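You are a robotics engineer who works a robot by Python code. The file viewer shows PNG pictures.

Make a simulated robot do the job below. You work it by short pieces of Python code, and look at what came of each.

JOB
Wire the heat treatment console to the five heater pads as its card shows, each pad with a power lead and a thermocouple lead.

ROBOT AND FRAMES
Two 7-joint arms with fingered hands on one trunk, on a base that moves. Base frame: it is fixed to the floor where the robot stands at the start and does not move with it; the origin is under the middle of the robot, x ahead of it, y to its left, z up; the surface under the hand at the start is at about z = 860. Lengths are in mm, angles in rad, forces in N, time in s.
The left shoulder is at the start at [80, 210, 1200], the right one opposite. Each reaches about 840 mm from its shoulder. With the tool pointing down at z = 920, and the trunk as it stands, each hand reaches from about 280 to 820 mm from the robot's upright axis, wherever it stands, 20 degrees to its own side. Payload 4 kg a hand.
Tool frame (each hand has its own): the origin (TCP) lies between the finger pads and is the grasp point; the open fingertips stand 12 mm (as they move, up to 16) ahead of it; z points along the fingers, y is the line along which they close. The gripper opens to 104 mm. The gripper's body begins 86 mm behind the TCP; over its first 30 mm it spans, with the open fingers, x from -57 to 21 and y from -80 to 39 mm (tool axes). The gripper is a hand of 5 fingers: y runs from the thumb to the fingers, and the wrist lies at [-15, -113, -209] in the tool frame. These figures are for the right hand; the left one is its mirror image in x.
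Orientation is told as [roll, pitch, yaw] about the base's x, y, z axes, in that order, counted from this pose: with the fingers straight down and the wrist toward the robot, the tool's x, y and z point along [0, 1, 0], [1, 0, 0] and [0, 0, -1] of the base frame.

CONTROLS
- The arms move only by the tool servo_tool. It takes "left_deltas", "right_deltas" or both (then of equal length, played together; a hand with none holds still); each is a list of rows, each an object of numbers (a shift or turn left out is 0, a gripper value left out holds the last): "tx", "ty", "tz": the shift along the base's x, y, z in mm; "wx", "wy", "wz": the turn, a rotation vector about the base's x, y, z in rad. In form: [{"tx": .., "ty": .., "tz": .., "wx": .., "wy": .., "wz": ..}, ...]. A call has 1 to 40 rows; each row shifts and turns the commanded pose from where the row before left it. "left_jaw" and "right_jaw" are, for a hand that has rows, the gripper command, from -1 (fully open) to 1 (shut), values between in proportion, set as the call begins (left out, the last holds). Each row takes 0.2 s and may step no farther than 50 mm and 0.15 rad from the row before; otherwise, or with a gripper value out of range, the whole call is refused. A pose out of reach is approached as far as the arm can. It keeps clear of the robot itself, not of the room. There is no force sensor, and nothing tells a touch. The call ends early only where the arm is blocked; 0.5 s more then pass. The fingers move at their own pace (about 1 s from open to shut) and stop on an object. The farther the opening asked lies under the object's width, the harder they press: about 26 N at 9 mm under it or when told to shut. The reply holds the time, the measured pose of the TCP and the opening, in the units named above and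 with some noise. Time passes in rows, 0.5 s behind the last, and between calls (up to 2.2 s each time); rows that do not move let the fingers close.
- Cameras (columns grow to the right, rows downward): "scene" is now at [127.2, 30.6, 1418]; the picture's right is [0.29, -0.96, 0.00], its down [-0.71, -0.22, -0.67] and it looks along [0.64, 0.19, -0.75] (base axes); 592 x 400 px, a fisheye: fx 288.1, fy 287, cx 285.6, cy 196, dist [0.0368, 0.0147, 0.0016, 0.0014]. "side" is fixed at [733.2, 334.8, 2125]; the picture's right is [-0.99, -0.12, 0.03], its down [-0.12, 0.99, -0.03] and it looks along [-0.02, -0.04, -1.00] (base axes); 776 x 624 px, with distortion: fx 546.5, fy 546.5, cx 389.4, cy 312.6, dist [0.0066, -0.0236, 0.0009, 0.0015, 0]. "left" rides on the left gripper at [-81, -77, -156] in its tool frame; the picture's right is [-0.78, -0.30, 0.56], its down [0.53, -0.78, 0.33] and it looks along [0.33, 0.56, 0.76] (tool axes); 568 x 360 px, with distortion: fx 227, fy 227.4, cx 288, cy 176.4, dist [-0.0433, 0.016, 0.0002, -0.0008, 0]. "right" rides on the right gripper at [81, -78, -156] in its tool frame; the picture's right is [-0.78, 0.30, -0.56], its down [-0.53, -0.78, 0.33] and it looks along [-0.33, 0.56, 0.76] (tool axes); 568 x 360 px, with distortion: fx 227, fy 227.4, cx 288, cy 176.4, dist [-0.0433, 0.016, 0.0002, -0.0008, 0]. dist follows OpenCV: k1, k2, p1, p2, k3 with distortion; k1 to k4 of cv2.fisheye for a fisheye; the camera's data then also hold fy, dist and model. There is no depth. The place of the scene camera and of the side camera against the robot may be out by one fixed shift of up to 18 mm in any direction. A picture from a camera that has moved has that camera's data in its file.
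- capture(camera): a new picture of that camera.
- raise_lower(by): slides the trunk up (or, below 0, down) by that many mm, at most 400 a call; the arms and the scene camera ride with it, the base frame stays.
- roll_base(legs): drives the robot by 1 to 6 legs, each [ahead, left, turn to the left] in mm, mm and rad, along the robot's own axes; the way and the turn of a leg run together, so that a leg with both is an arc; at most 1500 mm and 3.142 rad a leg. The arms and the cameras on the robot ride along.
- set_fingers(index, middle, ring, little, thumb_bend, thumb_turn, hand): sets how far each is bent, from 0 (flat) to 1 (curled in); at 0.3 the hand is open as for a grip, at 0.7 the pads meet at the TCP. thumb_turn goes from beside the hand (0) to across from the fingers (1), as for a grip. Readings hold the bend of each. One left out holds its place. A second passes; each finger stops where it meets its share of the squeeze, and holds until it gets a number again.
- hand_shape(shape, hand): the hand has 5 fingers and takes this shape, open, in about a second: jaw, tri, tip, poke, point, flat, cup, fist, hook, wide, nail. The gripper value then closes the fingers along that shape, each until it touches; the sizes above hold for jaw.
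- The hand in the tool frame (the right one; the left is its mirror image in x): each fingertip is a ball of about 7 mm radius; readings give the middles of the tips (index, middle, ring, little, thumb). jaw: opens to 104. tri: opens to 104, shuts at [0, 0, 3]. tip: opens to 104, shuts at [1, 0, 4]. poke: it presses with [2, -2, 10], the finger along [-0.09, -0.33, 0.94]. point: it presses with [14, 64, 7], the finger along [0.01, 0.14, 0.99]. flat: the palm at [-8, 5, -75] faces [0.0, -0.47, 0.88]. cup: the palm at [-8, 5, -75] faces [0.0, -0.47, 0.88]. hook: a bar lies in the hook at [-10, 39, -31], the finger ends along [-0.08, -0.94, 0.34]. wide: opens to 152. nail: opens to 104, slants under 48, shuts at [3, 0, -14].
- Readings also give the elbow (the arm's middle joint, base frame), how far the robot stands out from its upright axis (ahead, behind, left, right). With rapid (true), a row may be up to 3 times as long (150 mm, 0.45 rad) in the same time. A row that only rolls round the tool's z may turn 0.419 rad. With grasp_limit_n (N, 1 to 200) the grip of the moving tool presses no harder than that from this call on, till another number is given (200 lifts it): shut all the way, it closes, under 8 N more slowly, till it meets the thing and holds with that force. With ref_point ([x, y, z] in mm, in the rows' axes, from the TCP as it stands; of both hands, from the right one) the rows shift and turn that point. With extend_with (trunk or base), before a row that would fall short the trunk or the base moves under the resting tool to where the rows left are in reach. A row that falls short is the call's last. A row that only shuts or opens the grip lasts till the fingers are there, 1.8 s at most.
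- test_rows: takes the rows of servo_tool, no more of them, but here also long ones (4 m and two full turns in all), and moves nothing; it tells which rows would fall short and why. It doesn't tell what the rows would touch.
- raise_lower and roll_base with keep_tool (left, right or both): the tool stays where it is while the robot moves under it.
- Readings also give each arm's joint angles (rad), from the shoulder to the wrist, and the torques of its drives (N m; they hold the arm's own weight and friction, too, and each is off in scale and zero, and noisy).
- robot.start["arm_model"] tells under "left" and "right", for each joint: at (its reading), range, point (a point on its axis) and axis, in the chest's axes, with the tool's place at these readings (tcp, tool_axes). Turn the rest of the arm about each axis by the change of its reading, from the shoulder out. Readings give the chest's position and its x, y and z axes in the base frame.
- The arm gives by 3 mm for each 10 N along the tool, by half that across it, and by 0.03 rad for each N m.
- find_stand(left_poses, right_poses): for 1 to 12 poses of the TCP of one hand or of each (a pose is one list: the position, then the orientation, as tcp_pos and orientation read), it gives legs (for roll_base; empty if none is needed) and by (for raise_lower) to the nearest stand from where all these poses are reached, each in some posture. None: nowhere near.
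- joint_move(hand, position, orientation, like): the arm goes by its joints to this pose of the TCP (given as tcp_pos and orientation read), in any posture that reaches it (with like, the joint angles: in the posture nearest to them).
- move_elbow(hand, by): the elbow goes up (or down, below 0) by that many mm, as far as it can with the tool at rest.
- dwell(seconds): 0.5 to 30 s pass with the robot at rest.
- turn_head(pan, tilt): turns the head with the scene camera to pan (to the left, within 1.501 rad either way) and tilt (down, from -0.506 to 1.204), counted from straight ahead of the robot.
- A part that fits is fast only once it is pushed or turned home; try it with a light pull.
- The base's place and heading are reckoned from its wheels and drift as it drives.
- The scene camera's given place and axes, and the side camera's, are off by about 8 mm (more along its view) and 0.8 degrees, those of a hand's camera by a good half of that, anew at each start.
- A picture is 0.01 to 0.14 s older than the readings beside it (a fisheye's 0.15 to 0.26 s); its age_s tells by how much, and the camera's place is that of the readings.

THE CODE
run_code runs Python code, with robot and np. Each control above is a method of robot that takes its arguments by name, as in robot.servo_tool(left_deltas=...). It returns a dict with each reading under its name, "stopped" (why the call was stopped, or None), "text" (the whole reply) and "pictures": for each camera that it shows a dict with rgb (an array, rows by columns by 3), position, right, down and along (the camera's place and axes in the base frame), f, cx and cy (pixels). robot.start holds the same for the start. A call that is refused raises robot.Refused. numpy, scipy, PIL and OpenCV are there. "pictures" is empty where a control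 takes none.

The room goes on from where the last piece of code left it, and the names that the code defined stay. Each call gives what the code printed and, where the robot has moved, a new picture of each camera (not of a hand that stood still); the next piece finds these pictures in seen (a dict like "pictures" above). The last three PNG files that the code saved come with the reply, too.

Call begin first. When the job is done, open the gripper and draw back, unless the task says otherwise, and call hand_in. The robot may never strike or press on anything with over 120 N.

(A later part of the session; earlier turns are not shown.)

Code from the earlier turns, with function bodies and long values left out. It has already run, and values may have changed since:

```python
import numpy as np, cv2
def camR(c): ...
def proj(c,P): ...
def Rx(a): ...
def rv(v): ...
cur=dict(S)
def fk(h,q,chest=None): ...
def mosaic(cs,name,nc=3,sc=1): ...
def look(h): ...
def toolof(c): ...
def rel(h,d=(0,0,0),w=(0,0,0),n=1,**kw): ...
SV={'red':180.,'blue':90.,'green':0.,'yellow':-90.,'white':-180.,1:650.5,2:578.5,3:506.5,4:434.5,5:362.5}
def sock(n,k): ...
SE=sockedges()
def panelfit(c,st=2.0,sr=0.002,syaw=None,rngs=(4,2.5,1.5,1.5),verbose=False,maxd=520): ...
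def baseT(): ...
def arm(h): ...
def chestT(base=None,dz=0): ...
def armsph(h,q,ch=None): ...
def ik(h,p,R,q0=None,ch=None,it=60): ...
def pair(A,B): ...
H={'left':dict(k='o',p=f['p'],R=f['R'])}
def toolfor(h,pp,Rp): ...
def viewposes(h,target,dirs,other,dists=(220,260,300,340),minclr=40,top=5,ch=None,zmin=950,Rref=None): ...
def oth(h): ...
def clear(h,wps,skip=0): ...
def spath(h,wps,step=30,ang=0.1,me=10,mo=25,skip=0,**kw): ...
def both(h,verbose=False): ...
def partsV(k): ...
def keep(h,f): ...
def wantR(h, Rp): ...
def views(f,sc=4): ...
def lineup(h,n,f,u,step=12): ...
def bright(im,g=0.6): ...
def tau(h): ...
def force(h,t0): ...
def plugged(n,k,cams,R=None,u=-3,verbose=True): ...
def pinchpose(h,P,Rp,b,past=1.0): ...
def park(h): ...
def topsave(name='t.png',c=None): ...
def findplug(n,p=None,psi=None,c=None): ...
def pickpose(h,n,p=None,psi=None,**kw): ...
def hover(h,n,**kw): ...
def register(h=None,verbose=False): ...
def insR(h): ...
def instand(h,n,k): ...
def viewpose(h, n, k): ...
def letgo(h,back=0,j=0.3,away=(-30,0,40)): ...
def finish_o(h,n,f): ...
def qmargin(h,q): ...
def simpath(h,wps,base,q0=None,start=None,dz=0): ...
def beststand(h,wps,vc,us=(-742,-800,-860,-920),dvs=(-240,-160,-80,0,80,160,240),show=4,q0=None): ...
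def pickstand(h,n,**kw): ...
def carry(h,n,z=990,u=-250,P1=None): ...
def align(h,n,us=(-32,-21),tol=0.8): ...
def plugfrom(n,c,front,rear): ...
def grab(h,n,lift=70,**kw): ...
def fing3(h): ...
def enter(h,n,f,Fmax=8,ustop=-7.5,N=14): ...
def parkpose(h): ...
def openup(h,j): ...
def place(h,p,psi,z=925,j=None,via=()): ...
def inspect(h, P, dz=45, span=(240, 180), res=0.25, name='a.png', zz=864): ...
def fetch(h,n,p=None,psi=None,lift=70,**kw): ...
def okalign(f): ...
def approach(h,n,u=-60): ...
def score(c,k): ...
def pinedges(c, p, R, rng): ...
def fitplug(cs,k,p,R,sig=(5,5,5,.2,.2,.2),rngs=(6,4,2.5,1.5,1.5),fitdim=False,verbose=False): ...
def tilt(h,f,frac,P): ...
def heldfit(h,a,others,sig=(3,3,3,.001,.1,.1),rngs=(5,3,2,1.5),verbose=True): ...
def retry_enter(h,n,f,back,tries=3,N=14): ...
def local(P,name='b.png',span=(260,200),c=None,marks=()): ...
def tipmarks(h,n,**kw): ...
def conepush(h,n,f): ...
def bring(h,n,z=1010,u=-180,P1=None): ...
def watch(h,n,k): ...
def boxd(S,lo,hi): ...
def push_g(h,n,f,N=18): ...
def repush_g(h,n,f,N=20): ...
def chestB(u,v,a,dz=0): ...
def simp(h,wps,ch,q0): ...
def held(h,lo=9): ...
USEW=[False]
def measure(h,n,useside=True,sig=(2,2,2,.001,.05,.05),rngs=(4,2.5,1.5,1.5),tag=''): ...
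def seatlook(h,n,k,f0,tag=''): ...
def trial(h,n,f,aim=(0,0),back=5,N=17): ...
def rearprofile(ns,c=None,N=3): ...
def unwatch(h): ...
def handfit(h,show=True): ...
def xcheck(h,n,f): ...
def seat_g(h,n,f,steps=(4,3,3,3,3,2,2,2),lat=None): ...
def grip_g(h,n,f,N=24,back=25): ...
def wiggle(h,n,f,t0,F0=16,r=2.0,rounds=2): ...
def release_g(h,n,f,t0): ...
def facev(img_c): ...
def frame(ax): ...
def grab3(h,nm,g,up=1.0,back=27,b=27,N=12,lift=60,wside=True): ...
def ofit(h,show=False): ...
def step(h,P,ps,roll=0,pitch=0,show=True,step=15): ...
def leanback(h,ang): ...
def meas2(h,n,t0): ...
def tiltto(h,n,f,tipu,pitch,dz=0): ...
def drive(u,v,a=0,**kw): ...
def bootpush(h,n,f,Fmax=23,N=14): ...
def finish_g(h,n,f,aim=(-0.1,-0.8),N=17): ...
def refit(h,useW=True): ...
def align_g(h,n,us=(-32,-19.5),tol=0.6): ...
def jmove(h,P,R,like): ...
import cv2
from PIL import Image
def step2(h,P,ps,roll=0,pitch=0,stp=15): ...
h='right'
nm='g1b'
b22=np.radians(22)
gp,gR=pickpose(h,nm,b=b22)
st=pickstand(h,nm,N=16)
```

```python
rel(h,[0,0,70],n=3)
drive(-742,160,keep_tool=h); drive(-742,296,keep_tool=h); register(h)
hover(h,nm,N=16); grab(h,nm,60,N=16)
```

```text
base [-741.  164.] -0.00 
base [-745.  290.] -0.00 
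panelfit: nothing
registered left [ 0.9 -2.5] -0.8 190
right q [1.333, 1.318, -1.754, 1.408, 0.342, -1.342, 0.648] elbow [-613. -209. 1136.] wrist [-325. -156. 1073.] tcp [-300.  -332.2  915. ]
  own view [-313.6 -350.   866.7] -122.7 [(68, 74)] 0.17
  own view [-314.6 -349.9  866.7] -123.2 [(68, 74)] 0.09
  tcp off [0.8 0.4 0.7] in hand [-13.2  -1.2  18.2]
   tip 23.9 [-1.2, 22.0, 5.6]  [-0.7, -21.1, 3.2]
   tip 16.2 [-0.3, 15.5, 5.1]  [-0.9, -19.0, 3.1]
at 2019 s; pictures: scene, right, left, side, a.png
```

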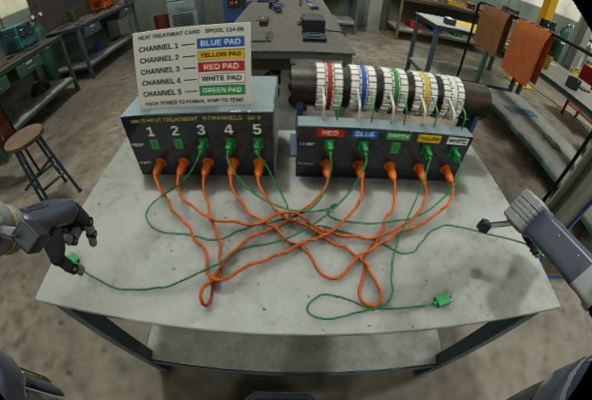

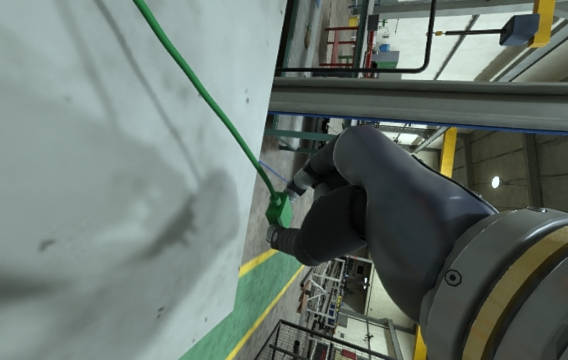

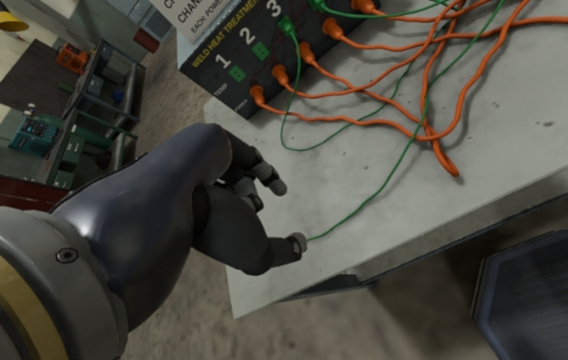

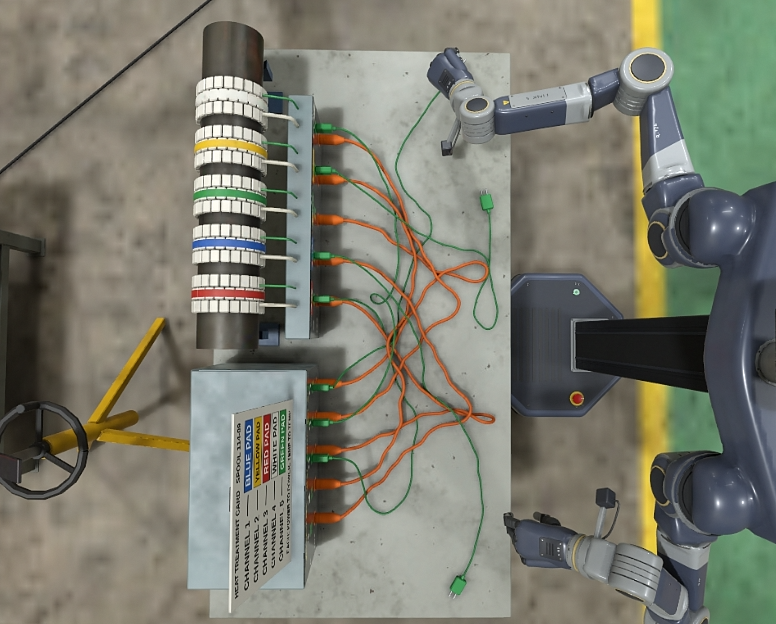

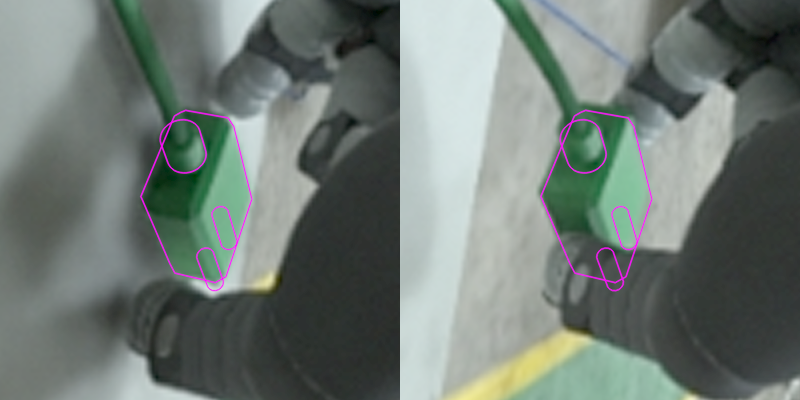

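```python
handfit(h,False)
step2(h,(-270,-290,1080),-90,pitch=15)
step2(h,(-170,-190,1120),-45,pitch=15)
handfit(h); arm(h); topsave()
```

```text
fit [(54, 76)] med 0.08 sd [1.564 0.964 0.595 0.019 0.011 0.027] shift [-3.374  1.238  0.112 -0.048  0.014  0.017]
[-10.8  -0.8  16. ] [-0.7  -0.02  0.72] tips in plug [array([-15.4,  16. ,   0.9]), array([-15.8, -18.6,   0.9])]
fit [(56, 77)] med 0.08 sd [1.408 0.83  0.474 0.019 0.011 0.025] shift [-2.597 -0.155  0.428  0.033 -0.017 -0.019]
[-9.5 -2.2 13.6] [-0.71 -0.04  0.7 ] tips in plug [array([-13.1,  17.2,  -0.1]), array([-13.8, -16.8,   0.6])]
right q [1.471, 1.222, -1.148, 1.765, 1.058, -0.846, -1.004] elbow [-654. -201. 1087.] wrist [-395. -145. 1229.] tcp [-182.3 -177.3 1118.3]
at 2027 s; pictures: scene, right, side, b.png, t.png
```

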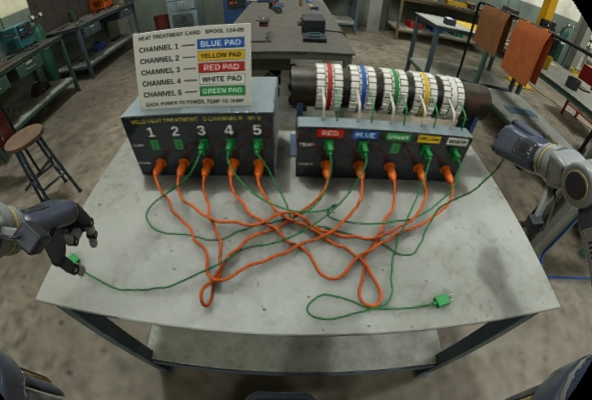

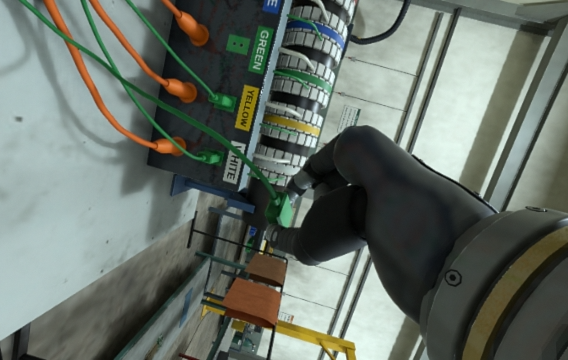

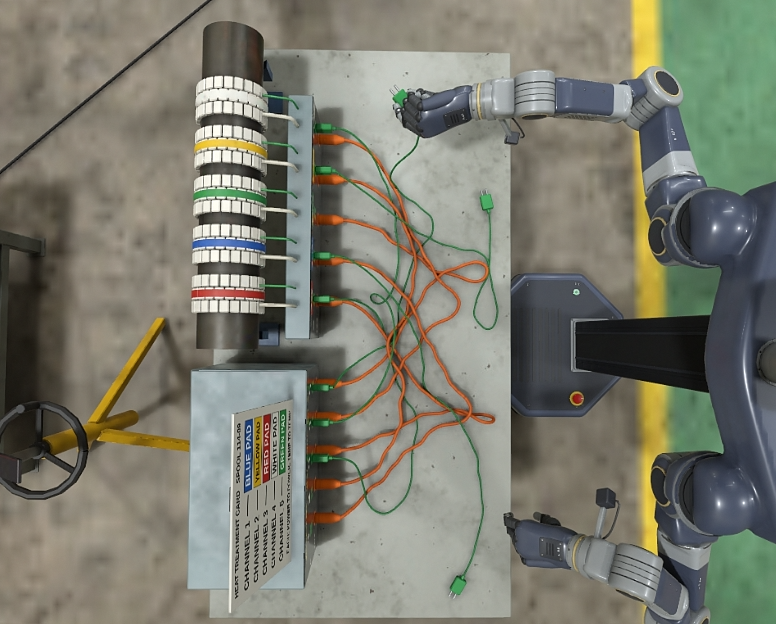

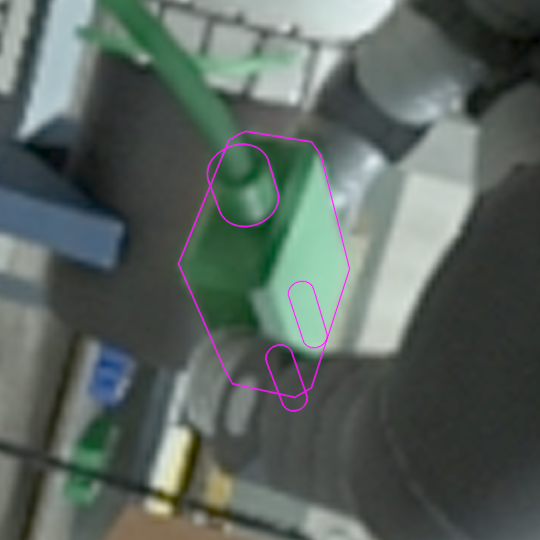

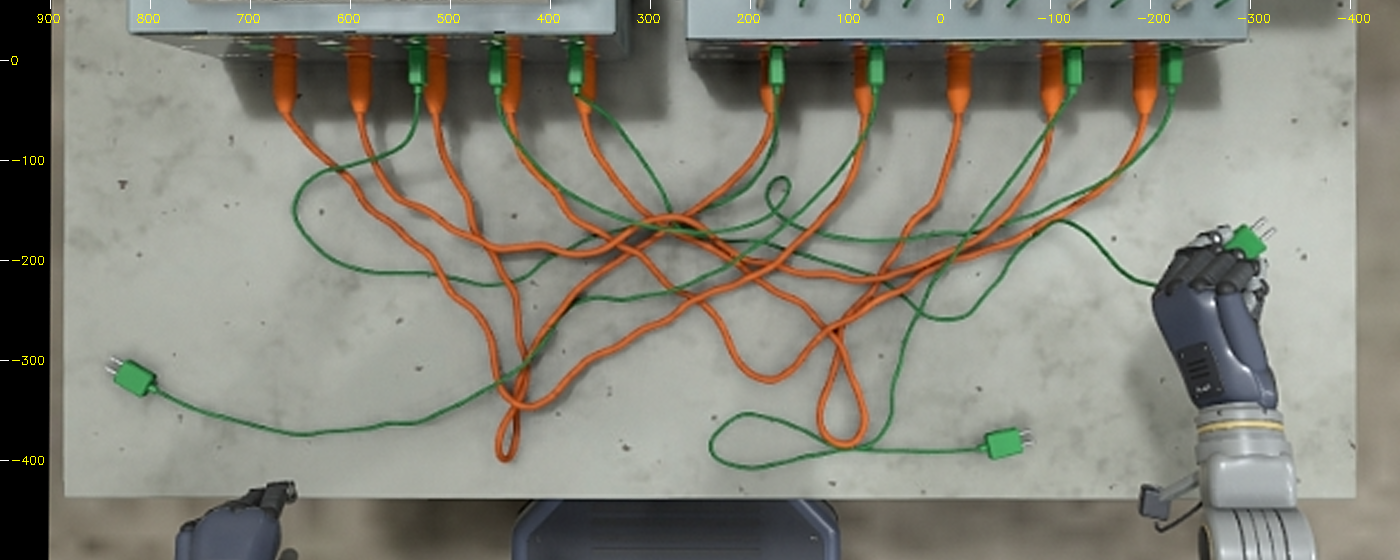

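```python
H[h]['p']=np.array([-12.5,-1.2,17.8])
n='green'
step2(h,(-150,-70,1110),-10,roll=-30,pitch=8)
step2(h,(-140,SV[n],1050),0,roll=-70)
step2(h,(-140,SV[n],1020),0,roll=-90)
arm(h); fing3(h); topsave()
```

```text
path err right [-2.696 -3.253  0.776] [ 0.002  0.005 -0.001]
right q [0.574, 1.686, -1.876, 1.658, 0.824, -1.576, -1.173] elbow [-424. -101. 1237.] wrist [-300.  156. 1142.] tcp [-164.1    0.5 1020.4]
   tip 16.2 [-0.1, 17.2, 4.9]  [-1.0, -18.0, 3.3]
at 2036 s; pictures: scene, right, side, t.png
```

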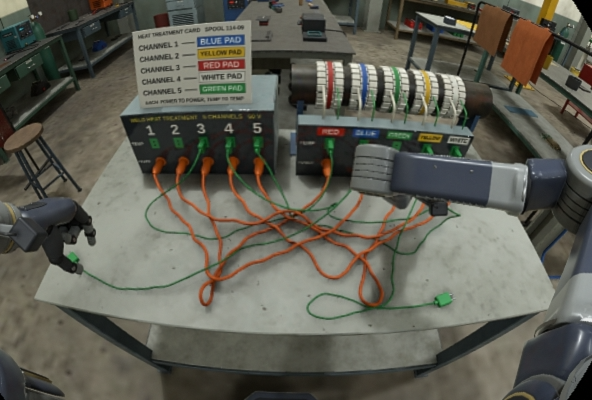

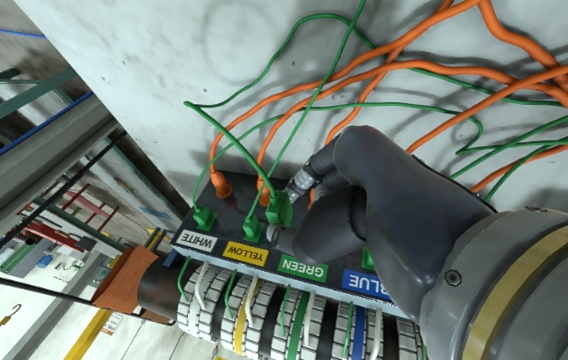

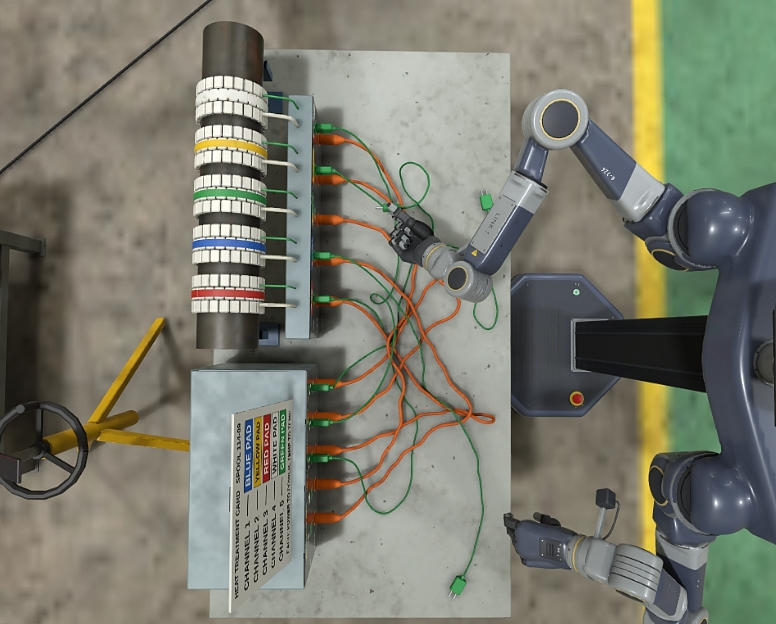

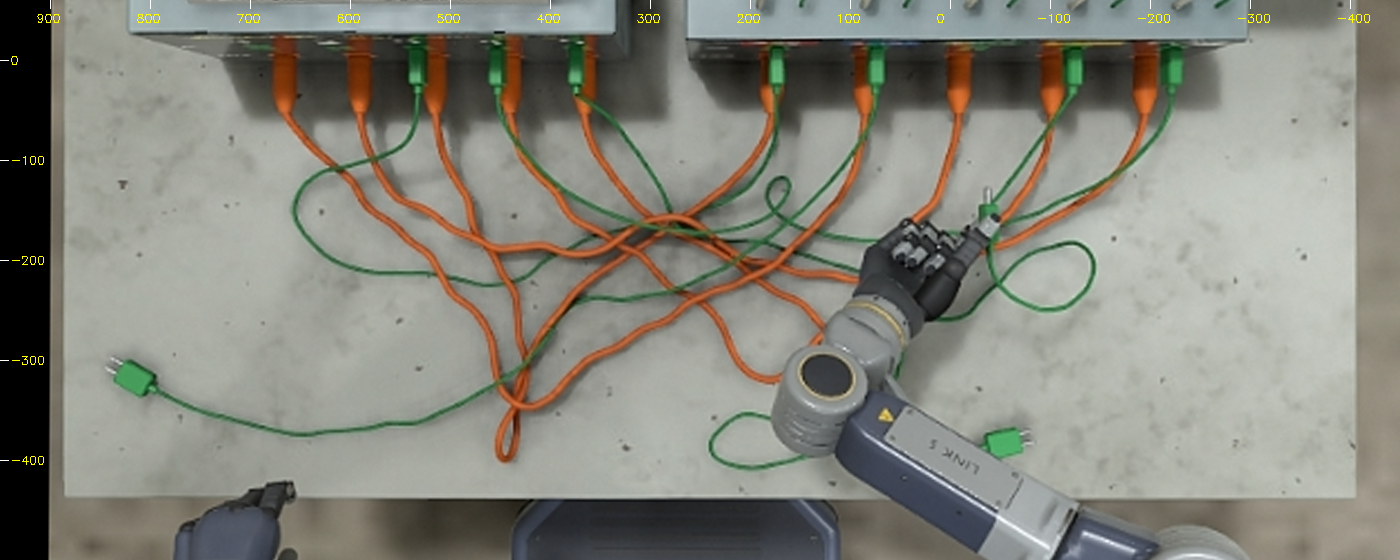

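```python
approach(h,n); watch(oth(h),n,'g'); g=refit(h)
local((-70,50),name='b.png',span=(300,200))
```

```text
registered left [-0.4 -0.3] 0.5 190
right q [0.414, 1.559, -1.93, 1.243, 0.766, -1.382, -1.295] elbow [-395.  -61. 1200.] wrist [-217.  156. 1096.] tcp [-80.4   1.7 973.8]
316 45 19 [-11.6  -1.   15.3] [-0.73 -0.03  0.68] [ 1.    0.04 -0.  ] [(57, 77), (19, 32), (38, 60)] 0.21
314 35 19 [-11.7  -0.9  15.2] [-0.74 -0.03  0.67] [1.   0.06 0.  ] [(57, 77), (19, 32), (37, 60)] 0.21
312 45 12 [-11.6  -1.   15.3] [-0.73 -0.03  0.68] [ 1.    0.04 -0.  ] [(57, 77), (19, 32), (37, 60)] 0.21
305 35 12 [-11.7  -0.8  15.1] [-0.74 -0.03  0.67] [ 1.    0.06 -0.01] [(57, 77), (19, 32), (38, 60)] 0.22
tips in plug [array([-16. ,  17.7,  -0.1]), array([-15.4, -17.5,   1.6])]
at 2047 s; pictures: scene, right, left, side, a.png, b.png
```

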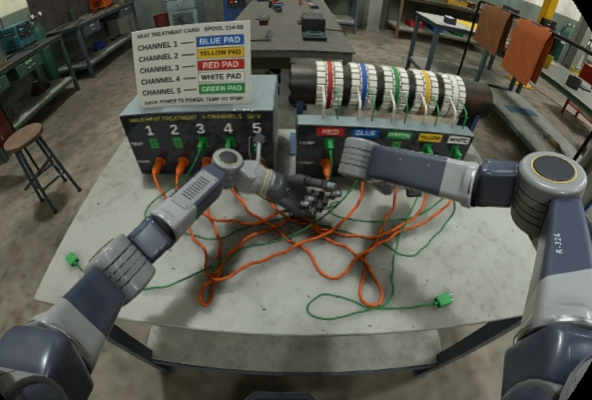

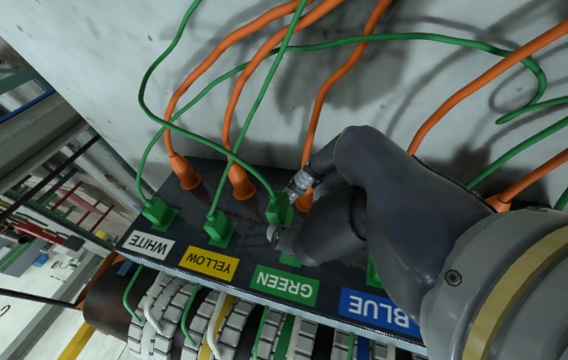

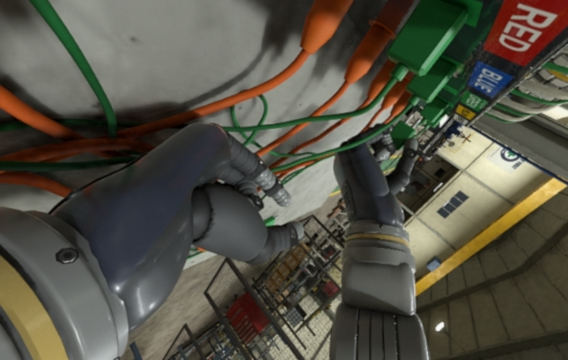

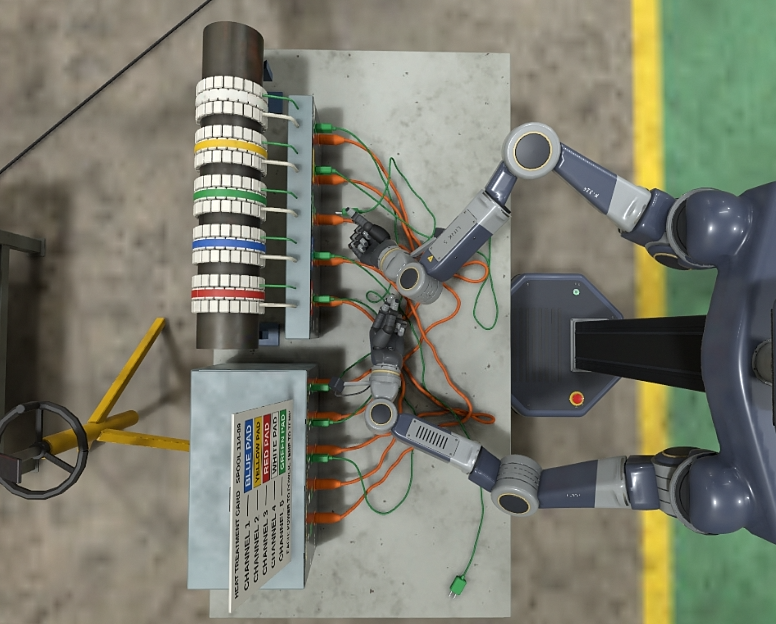

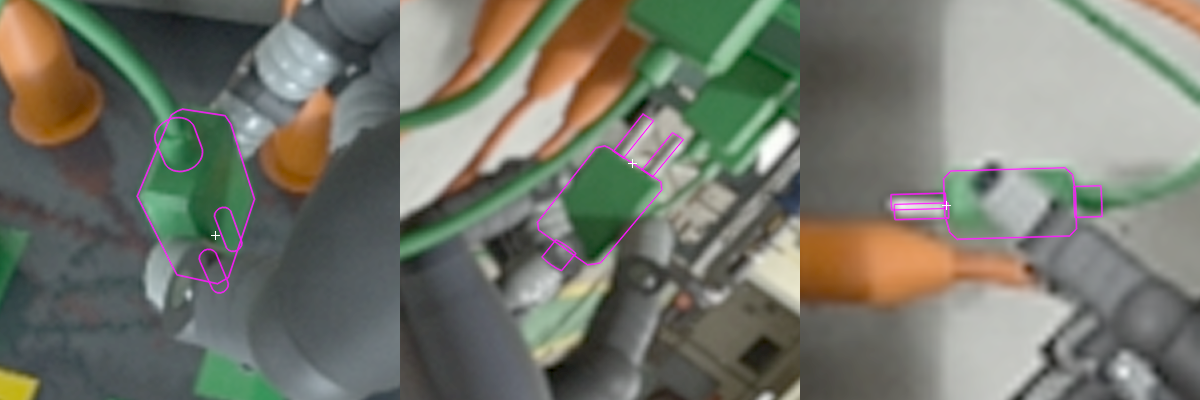

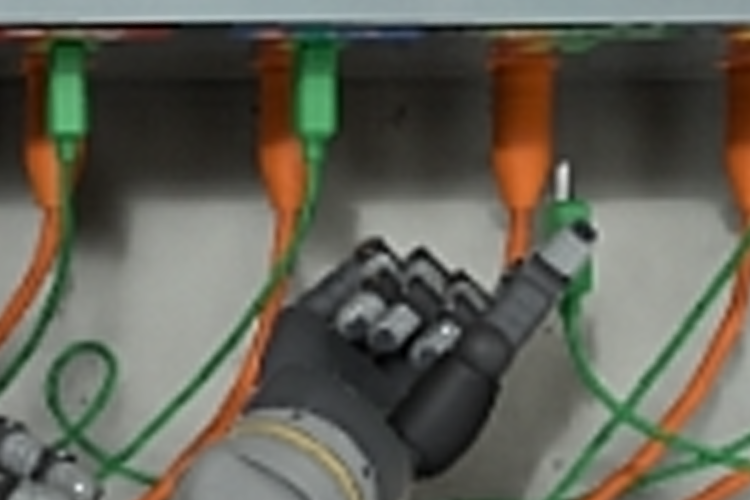

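```python
USEW[0]=False; f=align_g(h,n)
c=look('left'); Image.fromarray(bright(cv2.resize(c['rgb'][30:230,310:490],None,fx=5,fy=5,interpolation=cv2.INTER_CUBIC))).save('c.png')
local((-70,50),name='b.png',span=(300,200))
```

```text
face [-58.3  -2.1  -2.5] tip [-43.3  -1.4  -2.8] ang [-0.2  1.3  2.7] in hand [-11.4  -0.1  15.1] [-0.739 -0.009  0.674] tcp [-77.1   0.5 972.8] [(57, 77), (57, 77), (19, 32)] 0.19 w 16.2
 face [-33.    0.5   0.2] tip [-18.    1.   -0.3] ang [-1.4  2.   1.9] in hand [-11.6   0.6  14.4] [-0.76   0.022  0.65 ] tcp [-51.3   3.3 975.8] [(51, 77), (51, 77), (20, 32)] 0.16 w 16.6
panelfit: nothing
 face [-19.6   1.7  -0.4] tip [-4.6  1.8 -0.4] ang [ 0.  -0.   0.2] in hand [-11.7   0.9  14.7] [-0.76   0.026  0.649] tcp [-38.    5.2 974.9] [(48, 76), (48, 76), (20, 32)] 0.16 w 15.6
None
own+side [-19.5   1.7  -0.4] [-4.5  1.7 -0.4] [ 0.3 -0.1  0. ] [(47, 76), (19, 32)] 0.15
own+watch [-22.    2.6   0.6] [-7.   2.5  0.4] [-1.3  0.7 -0.4] [(46, 77), (11, 67)] 0.13
watch+side [-20.3   2.    0.5] [-5.3  2.6  0. ] [-0.1  1.8  2.3] [(9, 66), (20, 32)] 0.25
all [-20.4   1.9  -0. ] [-5.4  1.9 -0. ] [-0.   0.  -0.2] [(46, 76), (8, 66), (19, 32)] 0.18
at 2050 s; pictures: scene, right, side, a.png, c.png, b.png
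```

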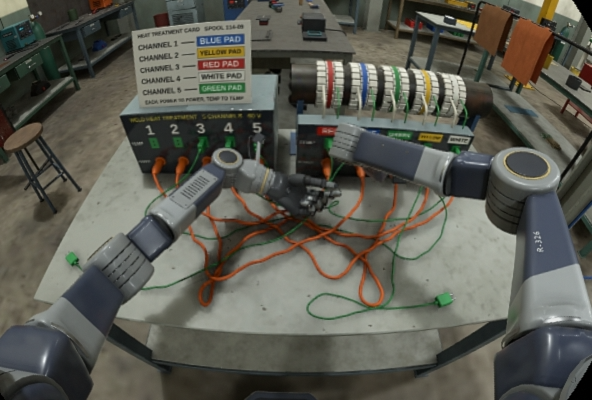

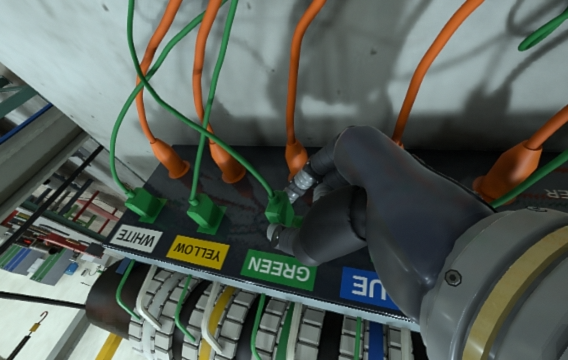

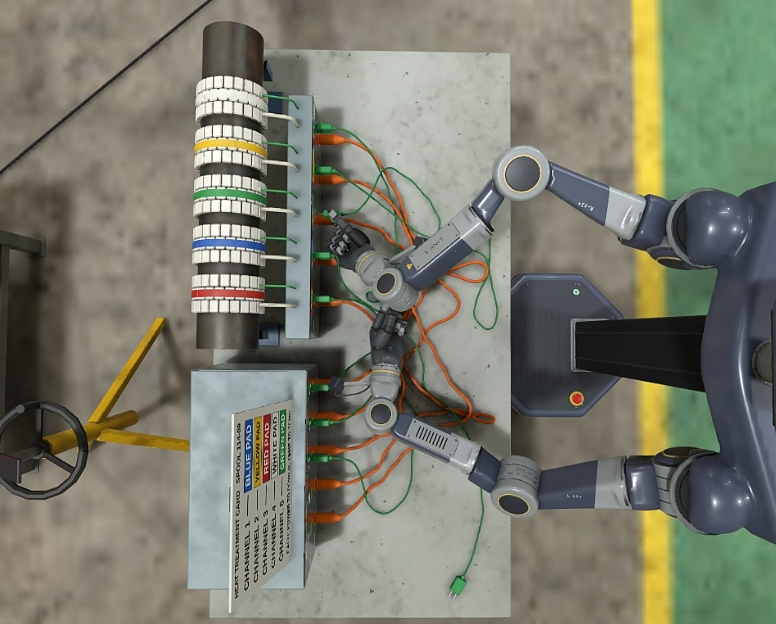

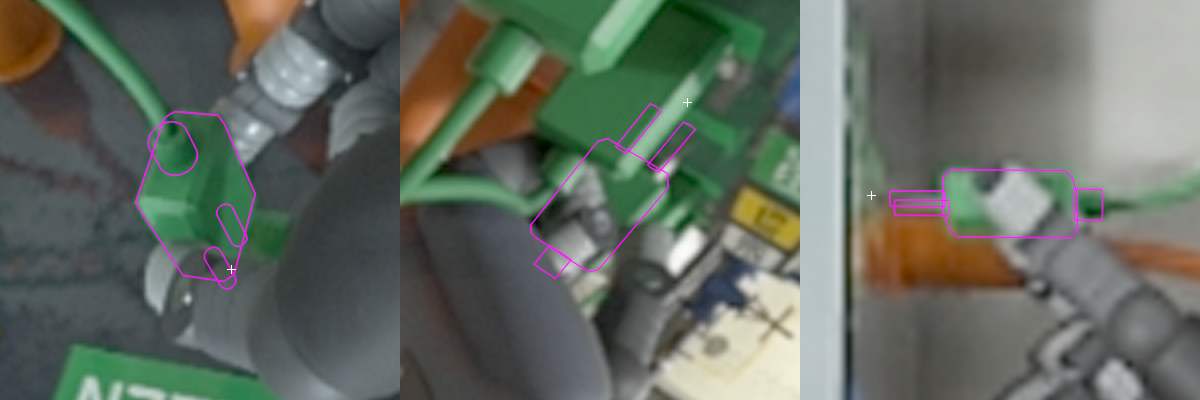

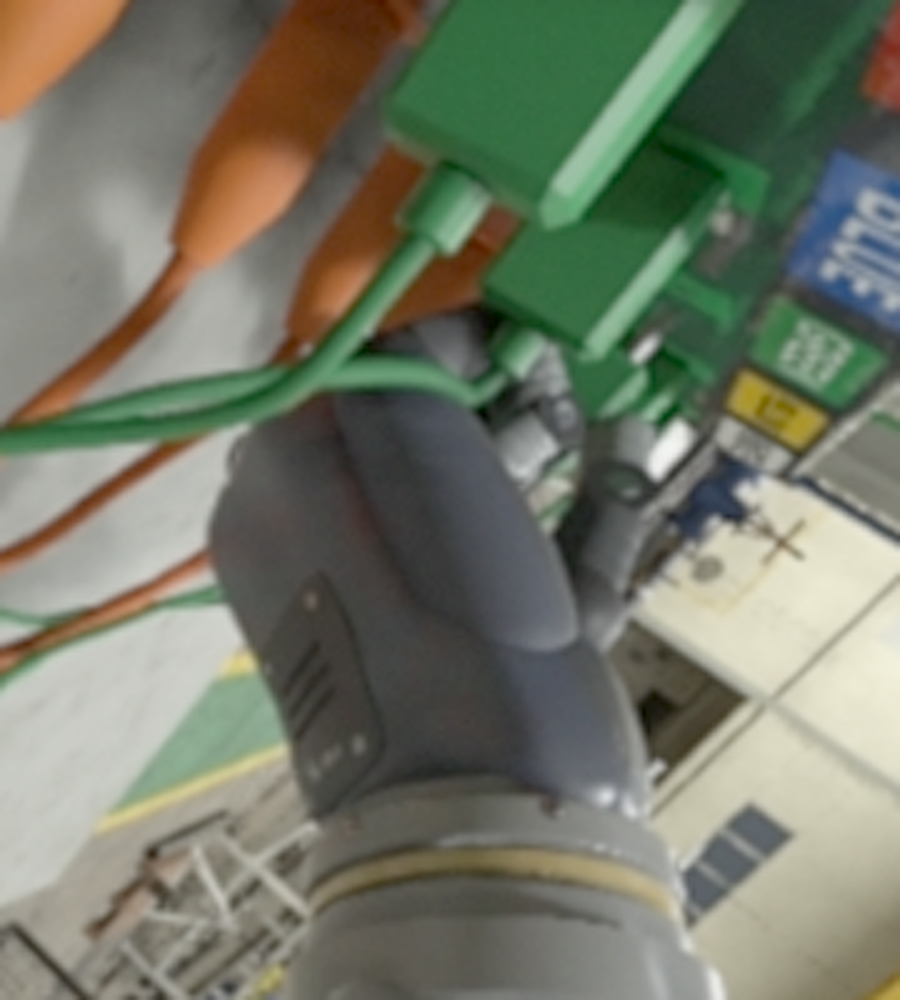

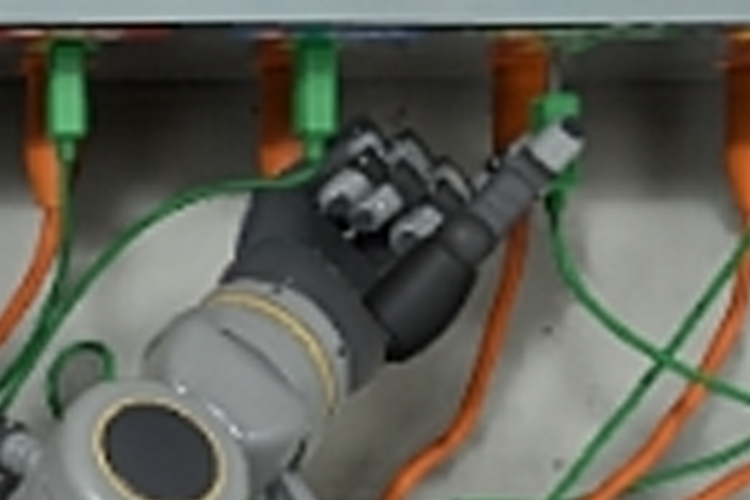

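```python
def yawabout(h,Pt,deg,n=2):
    # turn the hand about the vertical through the point Pt (given relative to the TCP, T axes)
    w=np.array([0,0,np.radians(deg)]); Pt=np.array(Pt,float); d=Pt-rv(w)@Pt
    return rel(h,d,w,n=n)
tcp=toolof(f['cams'][0])[0]
yawabout(h,f['sock']+f['tip']-tcp,2.5)
f=measure(h,n); keep(h,f)
for i in range(4):
    e=f['tip'][1:]-np.array([-0.1,-0.8])
    if np.hypot(*e)<0.45: break
    rel(h,[0,-0.8*e[0],-0.8*e[1]]); f=measure(h,n); keep(h,f)
rel(h,[0.5,0,0],grasp_limit_n=17); t0=tau(h)
for st in (-f['e'][0]-13.0,2.5):
    rel(h,[st,0,0],n=3); held(h,7); f=measure(h,n,sig=(3,1.5,1.5,.001,.04,.04)); keep(h,f); F=force(h,t0); print('  F',F.round(1))
    if F[0]>5: break
mosaic([bright(i) for i in views(f)],'a.png',3)
c=look('left'); Image.fromarray(bright(cv2.resize(c['rgb'][30:180,340:490],None,fx=5,fy=5,interpolation=cv2.INTER_CUBIC))).save('c.png')
local((-70,50),name='b.png',span=(300,200))
```

```text
panelfit: nothing
 face [-19.7   0.4   0.1] tip [-4.7  1.  -0. ] ang [0.2 0.3 2.3] in hand [-11.6   1.   14.8] [-0.758  0.03   0.651] tcp [-38.3   3.3 975.5] [(47, 76), (47, 76), (20, 32)] 0.14 w 15.7
panelfit: nothing
 face [-19.3  -0.2   0.3] tip [-4.3  0.4  0.1] ang [-0.3  0.7  2.2] in hand [-11.3   1.   14.5] [-0.757  0.037  0.653] tcp [-37.5   2.7 975.8] [(47, 76), (47, 76), (20, 32)] 0.16 w 15.7
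 face [-19.4  -0.8  -0.8] tip [-4.4 -0.  -0.9] ang [-0.5  0.4  2.9] in hand [-11.6   0.9  14.4] [-0.765  0.032  0.644] tcp [-37.7   1.8 974.5] [(51, 77), (51, 77), (19, 32)] 0.18 w 15.7
panelfit: nothing
 face [-14.8  -0.6  -1. ] tip [ 0.2  0.1 -1.3] ang [-0.9  1.1  2.4] in hand [-11.2   1.   14. ] [-0.757  0.041  0.652] tcp [-32.5   2.  974.5] [(46, 76), (46, 76), (20, 32)] 0.15 w 15.4
  F [ 4.5  0.1 -0.6]
panelfit: nothing
 face [-13.8  -0.8  -1.7] tip [ 1.2 -0.2 -2.1] ang [-1.3  1.4  2.2] in hand [-11.   1.  14.] [-0.751  0.044  0.659] tcp [-31.5   1.8 973.8] [(48, 76), (48, 76), (20, 32)] 0.17 w 15.4
  F [ 8.3 -0.2 -1.3]
at 2054 s; pictures: scene, right, side, a.png, c.png, b.png
```

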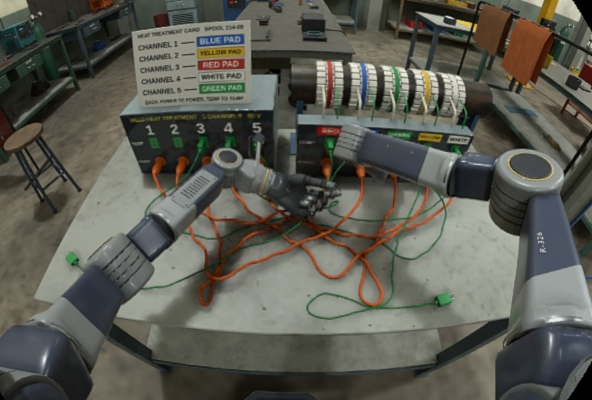

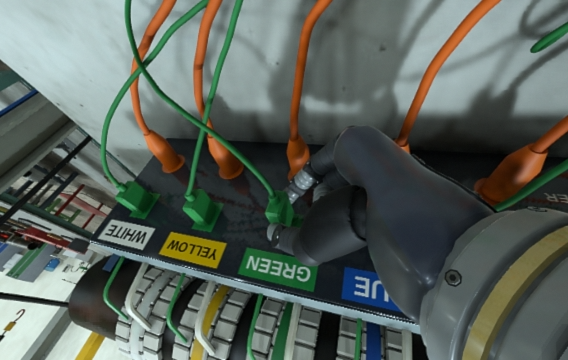

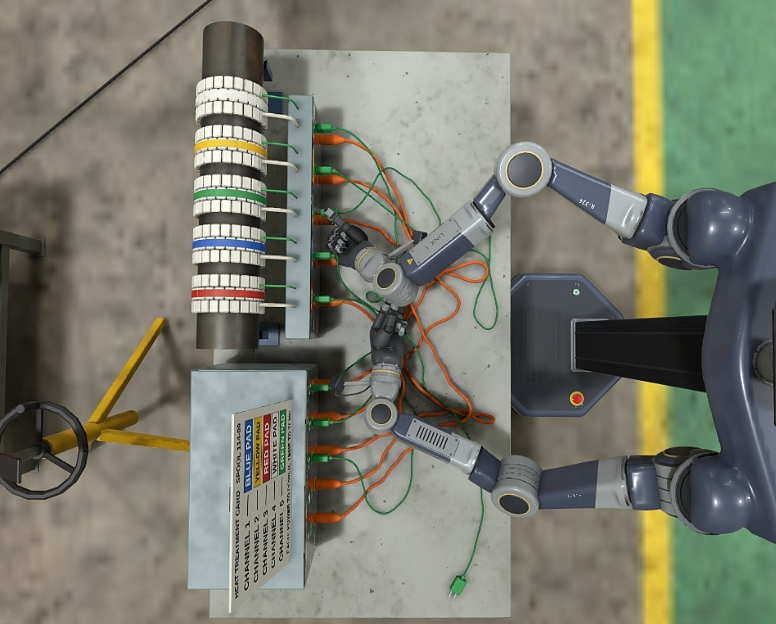

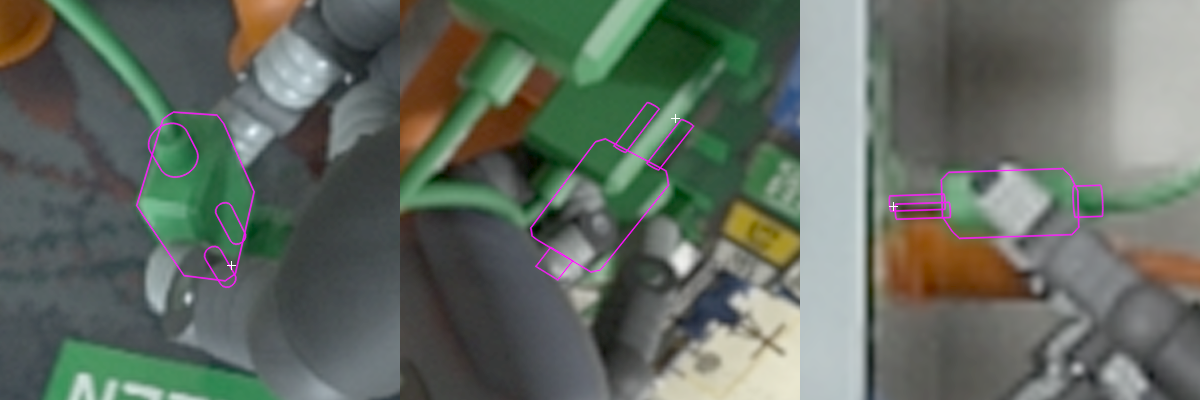

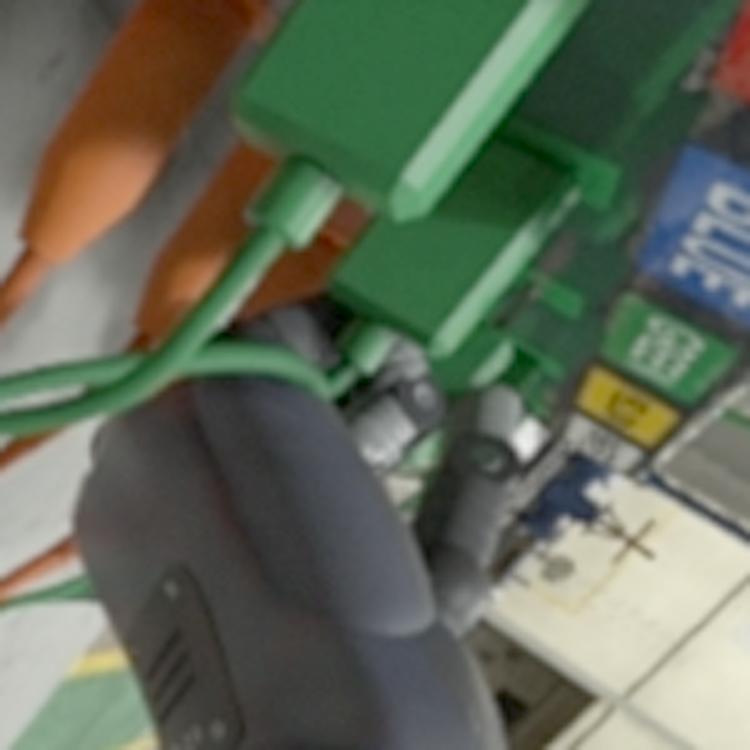

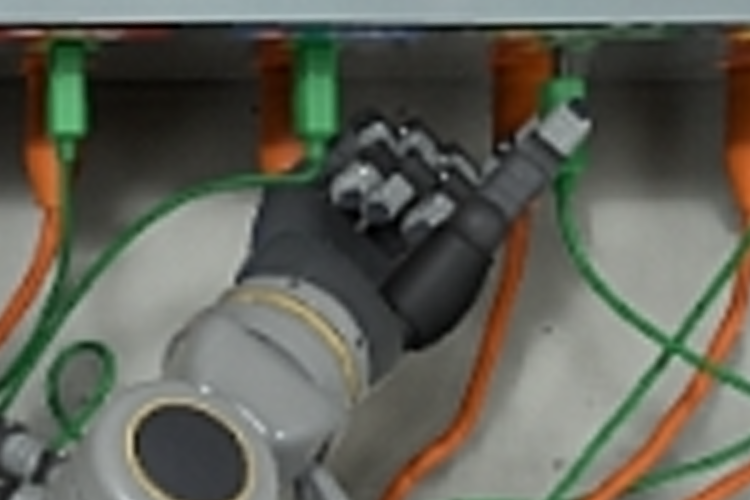

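```python
rel(h,[-6,0,0],n=3); f=measure(h,n); keep(h,f)
a=f['cams'][0]
for s in ('yellow','white'):
    g=fitplug([a],'g',sock(s,'g'),Rx(np.pi/2),(0.01,3,3,.001,.001,.001),rngs=(4,2.5,1.5,1.5)); print(s,(g['p']-sock(s,'g')).round(1),g['n'],'%.2f'%g['med'])
for s in ('yellow','white','green'):
    try:
        g=fitplug([a],'o',sock(s,'o'),np.eye(3),(0.01,3,3,.001,.001,.001),rngs=(4,2.5,1.5,1.5)); print(s,'o',(g['p']-sock(s,'o')).round(1),g['n'],'%.2f'%g['med'])
    except Exception as ex: print(ex)
```

```text
face [-16.5  -1.5  -0.7] tip [-1.6 -0.9 -1. ] ang [-1.1  0.9  2.4] in hand [-11.2   0.8  13.9] [-0.758  0.041  0.65 ] tcp [-34.2   1.  974.6] [(49, 77), (49, 77), (19, 32)] 0.13 w 15.4
yellow [-0.  -0.5 -0.4] [(38, 69)] 0.30
white [0.  7.4 2.9] [(46, 69)] 0.10
yellow o [-0.   4.3  5.1] [(57, 77)] 0.50
white o [-0.   5.5  2.6] [(73, 76)] 0.27
green o [-0.   0.  -0.7] [(46, 79)] 0.22
at 2055 s; pictures: scene, right, side
```

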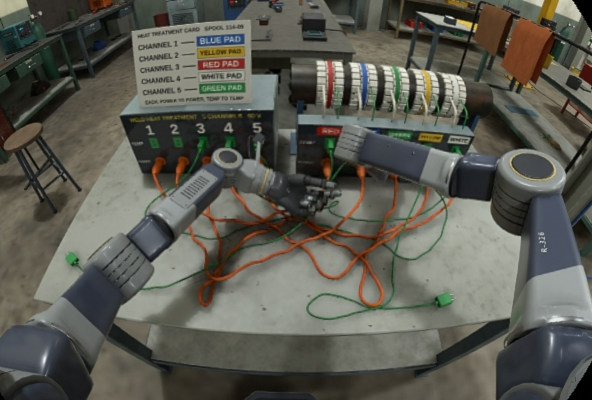

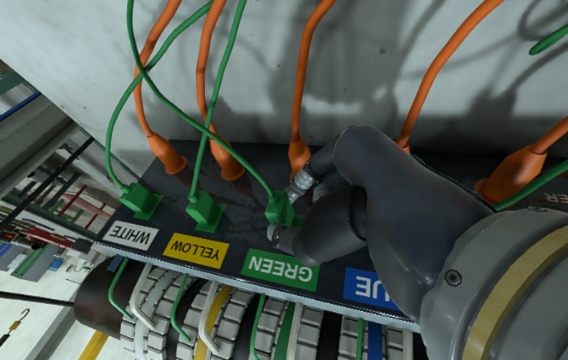

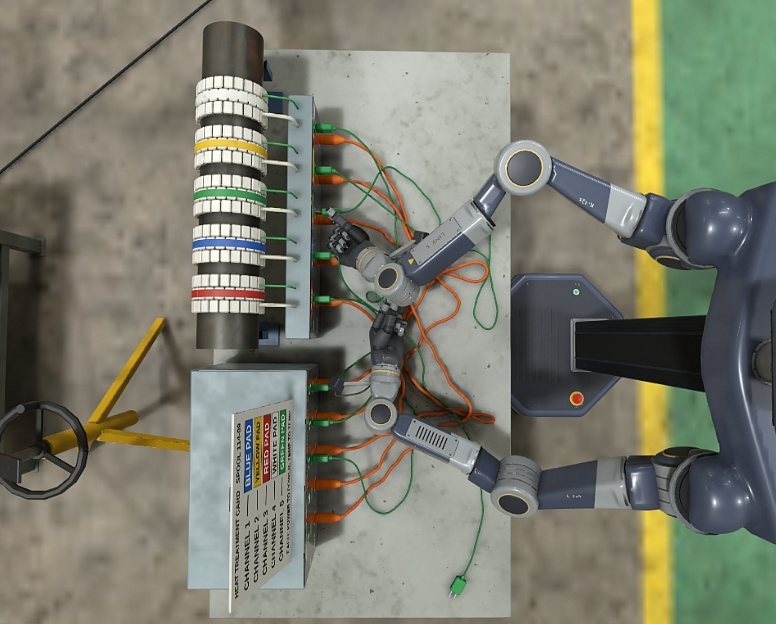

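```python
a0=look(h); a=panelfit(a0,verbose=True); print(a.get('pf'))
def drawall(c,box,z=6):
    x0,y0,x1,y1=box; im=bright(cv2.resize(c['rgb'][y0:y1,x0:x1],None,fx=z,fy=z,interpolation=cv2.INTER_CUBIC)).copy()
    for nn_,k,P,N in SE:
        X=(P[0]-c['position'])@camR(c)
        if X[2]<40: continue
        for q in proj(c,P):
            x,y=(q[0]-x0+0.5)*z,(q[1]-y0+0.5)*z
            if 0<=x<im.shape[1] and 0<=y<im.shape[0]: cv2.circle(im,(int(x),int(y)),2,(255,0,255),-1)
    return im
Image.fromarray(drawall(a,(105,130,335,270))).save('a.png')
```

```text
panel [ 2.4 -1.9 -0.4  0.5 -0.1  0.6] ['redo', 'yellowo', 'yellowg', 'whiteo', 'whiteg'] med 0.13
{'shift': array([ 2.363, -1.865, -0.401,  0.   , -0.   ,  0.001]), 'used': ['redo', 'yellowo', 'yellowg', 'whiteo', 'whiteg'], 'med': np.float64(0.13097380255632207), 'n': 108}
at 2055 s; pictures: a.png
```

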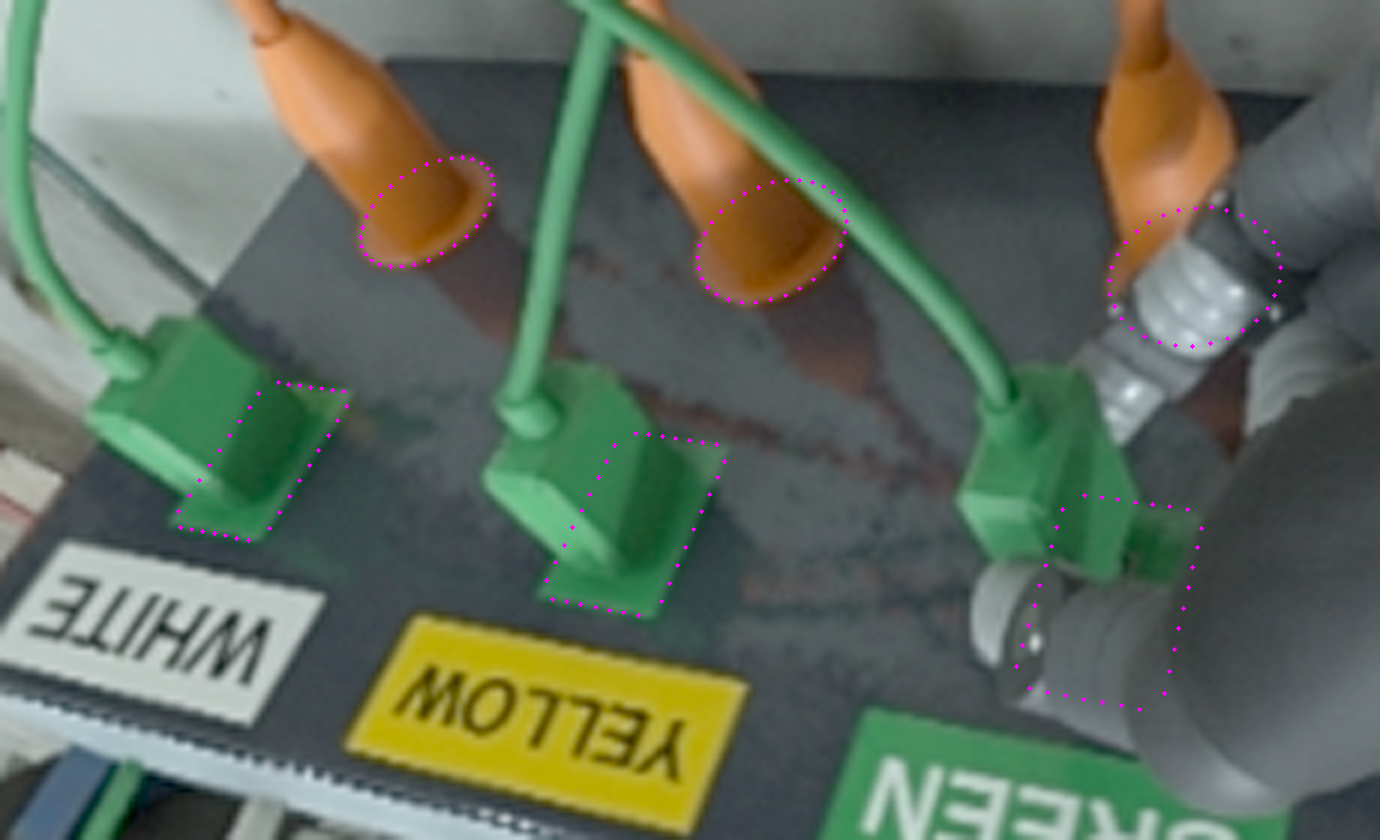

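```python
def wrench(h,t0):
    p,R,pts,ax=fk(h,cur[h+'_joint angles'],chestT()); J=np.c_[np.cross(ax,p-pts)/1000,ax]; w=np.array([1,1,1,1.5,3,3,3.])
    return np.linalg.lstsq(J*w[:,None],(tau(h)-t0)*w,rcond=None)[0]
def aimat(h,n,f,aim,back=3):
    if back: rel(h,[-back,0,0],n=2)
    f=measure(h,n); keep(h,f)
    for i in range(4):
        e=f['tip'][1:]-np.array(aim)
        if np.hypot(*e)<0.45: break
        rel(h,[0,-0.8*e[0],-0.8*e[1]]); f=measure(h,n); keep(h,f)
    return f
f=aimat(h,n,f,(-0.1,0.4))
rel(h,[0.5,0,0],grasp_limit_n=17); t0=tau(h)
for st in (-f['e'][0]-15.5,2.5,2.5):
    rel(h,[st,0,0],n=3); held(h,7); f=measure(h,n,sig=(3,1.5,1.5,.001,.04,.04)); keep(h,f); F=force(h,t0); print('  F',F.round(1),'W',wrench(h,t0).round(2))
    if F[0]>5: break
mosaic([bright(i) for i in views(f)],'a.png',3)
```

```text
face [-19.3  -2.8  -1.2] tip [-4.3 -2.1 -1.4] ang [-1.2  0.9  2.7] in hand [-11.3   1.1  14.4] [-0.764  0.041  0.644] tcp [-37.4   0.1 974.4] [(50, 76), (50, 76), (20, 32)] 0.19 w 15.3
panelfit: nothing
 face [-19.6  -0.8   1. ] tip [-4.6 -0.1  0.6] ang [-0.7  1.3  2.9] in hand [-11.5   0.9  14.2] [-0.767  0.049  0.64 ] tcp [-37.6   1.8 976.3] [(53, 77), (53, 77), (21, 32)] 0.18 w 15.7
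panelfit: nothing
 face [-15.9   0.3   0.6] tip [-0.9  1.   0.1] ang [-1.2  2.2  2.5] in hand [-11.2   1.6  14.5] [-0.758  0.062  0.649] tcp [-34.    3.2 976.7] [(49, 76), (49, 76), (21, 32)] 0.18 w 17.9
  F [ 1.8 -0.1 -0.2] W [ 5.2   1.65 -0.83 -0.27  0.34 -0.85]
panelfit: nothing
 face [-16.    0.4  -0.2] tip [-1.1  0.9 -0.6] ang [-0.2  1.3  2. ] in hand [-10.5   1.9  13.9] [-0.754  0.044  0.655] tcp [-33.2   3.3 976.2] [(48, 76), (48, 76), (20, 32)] 0.19 w 17.2
  F [ 6.9  1.3 -0.2] W [ 8.14  1.8   0.44  0.24  0.23 -0.36]
at 2059 s; pictures: scene, side, a.png
```

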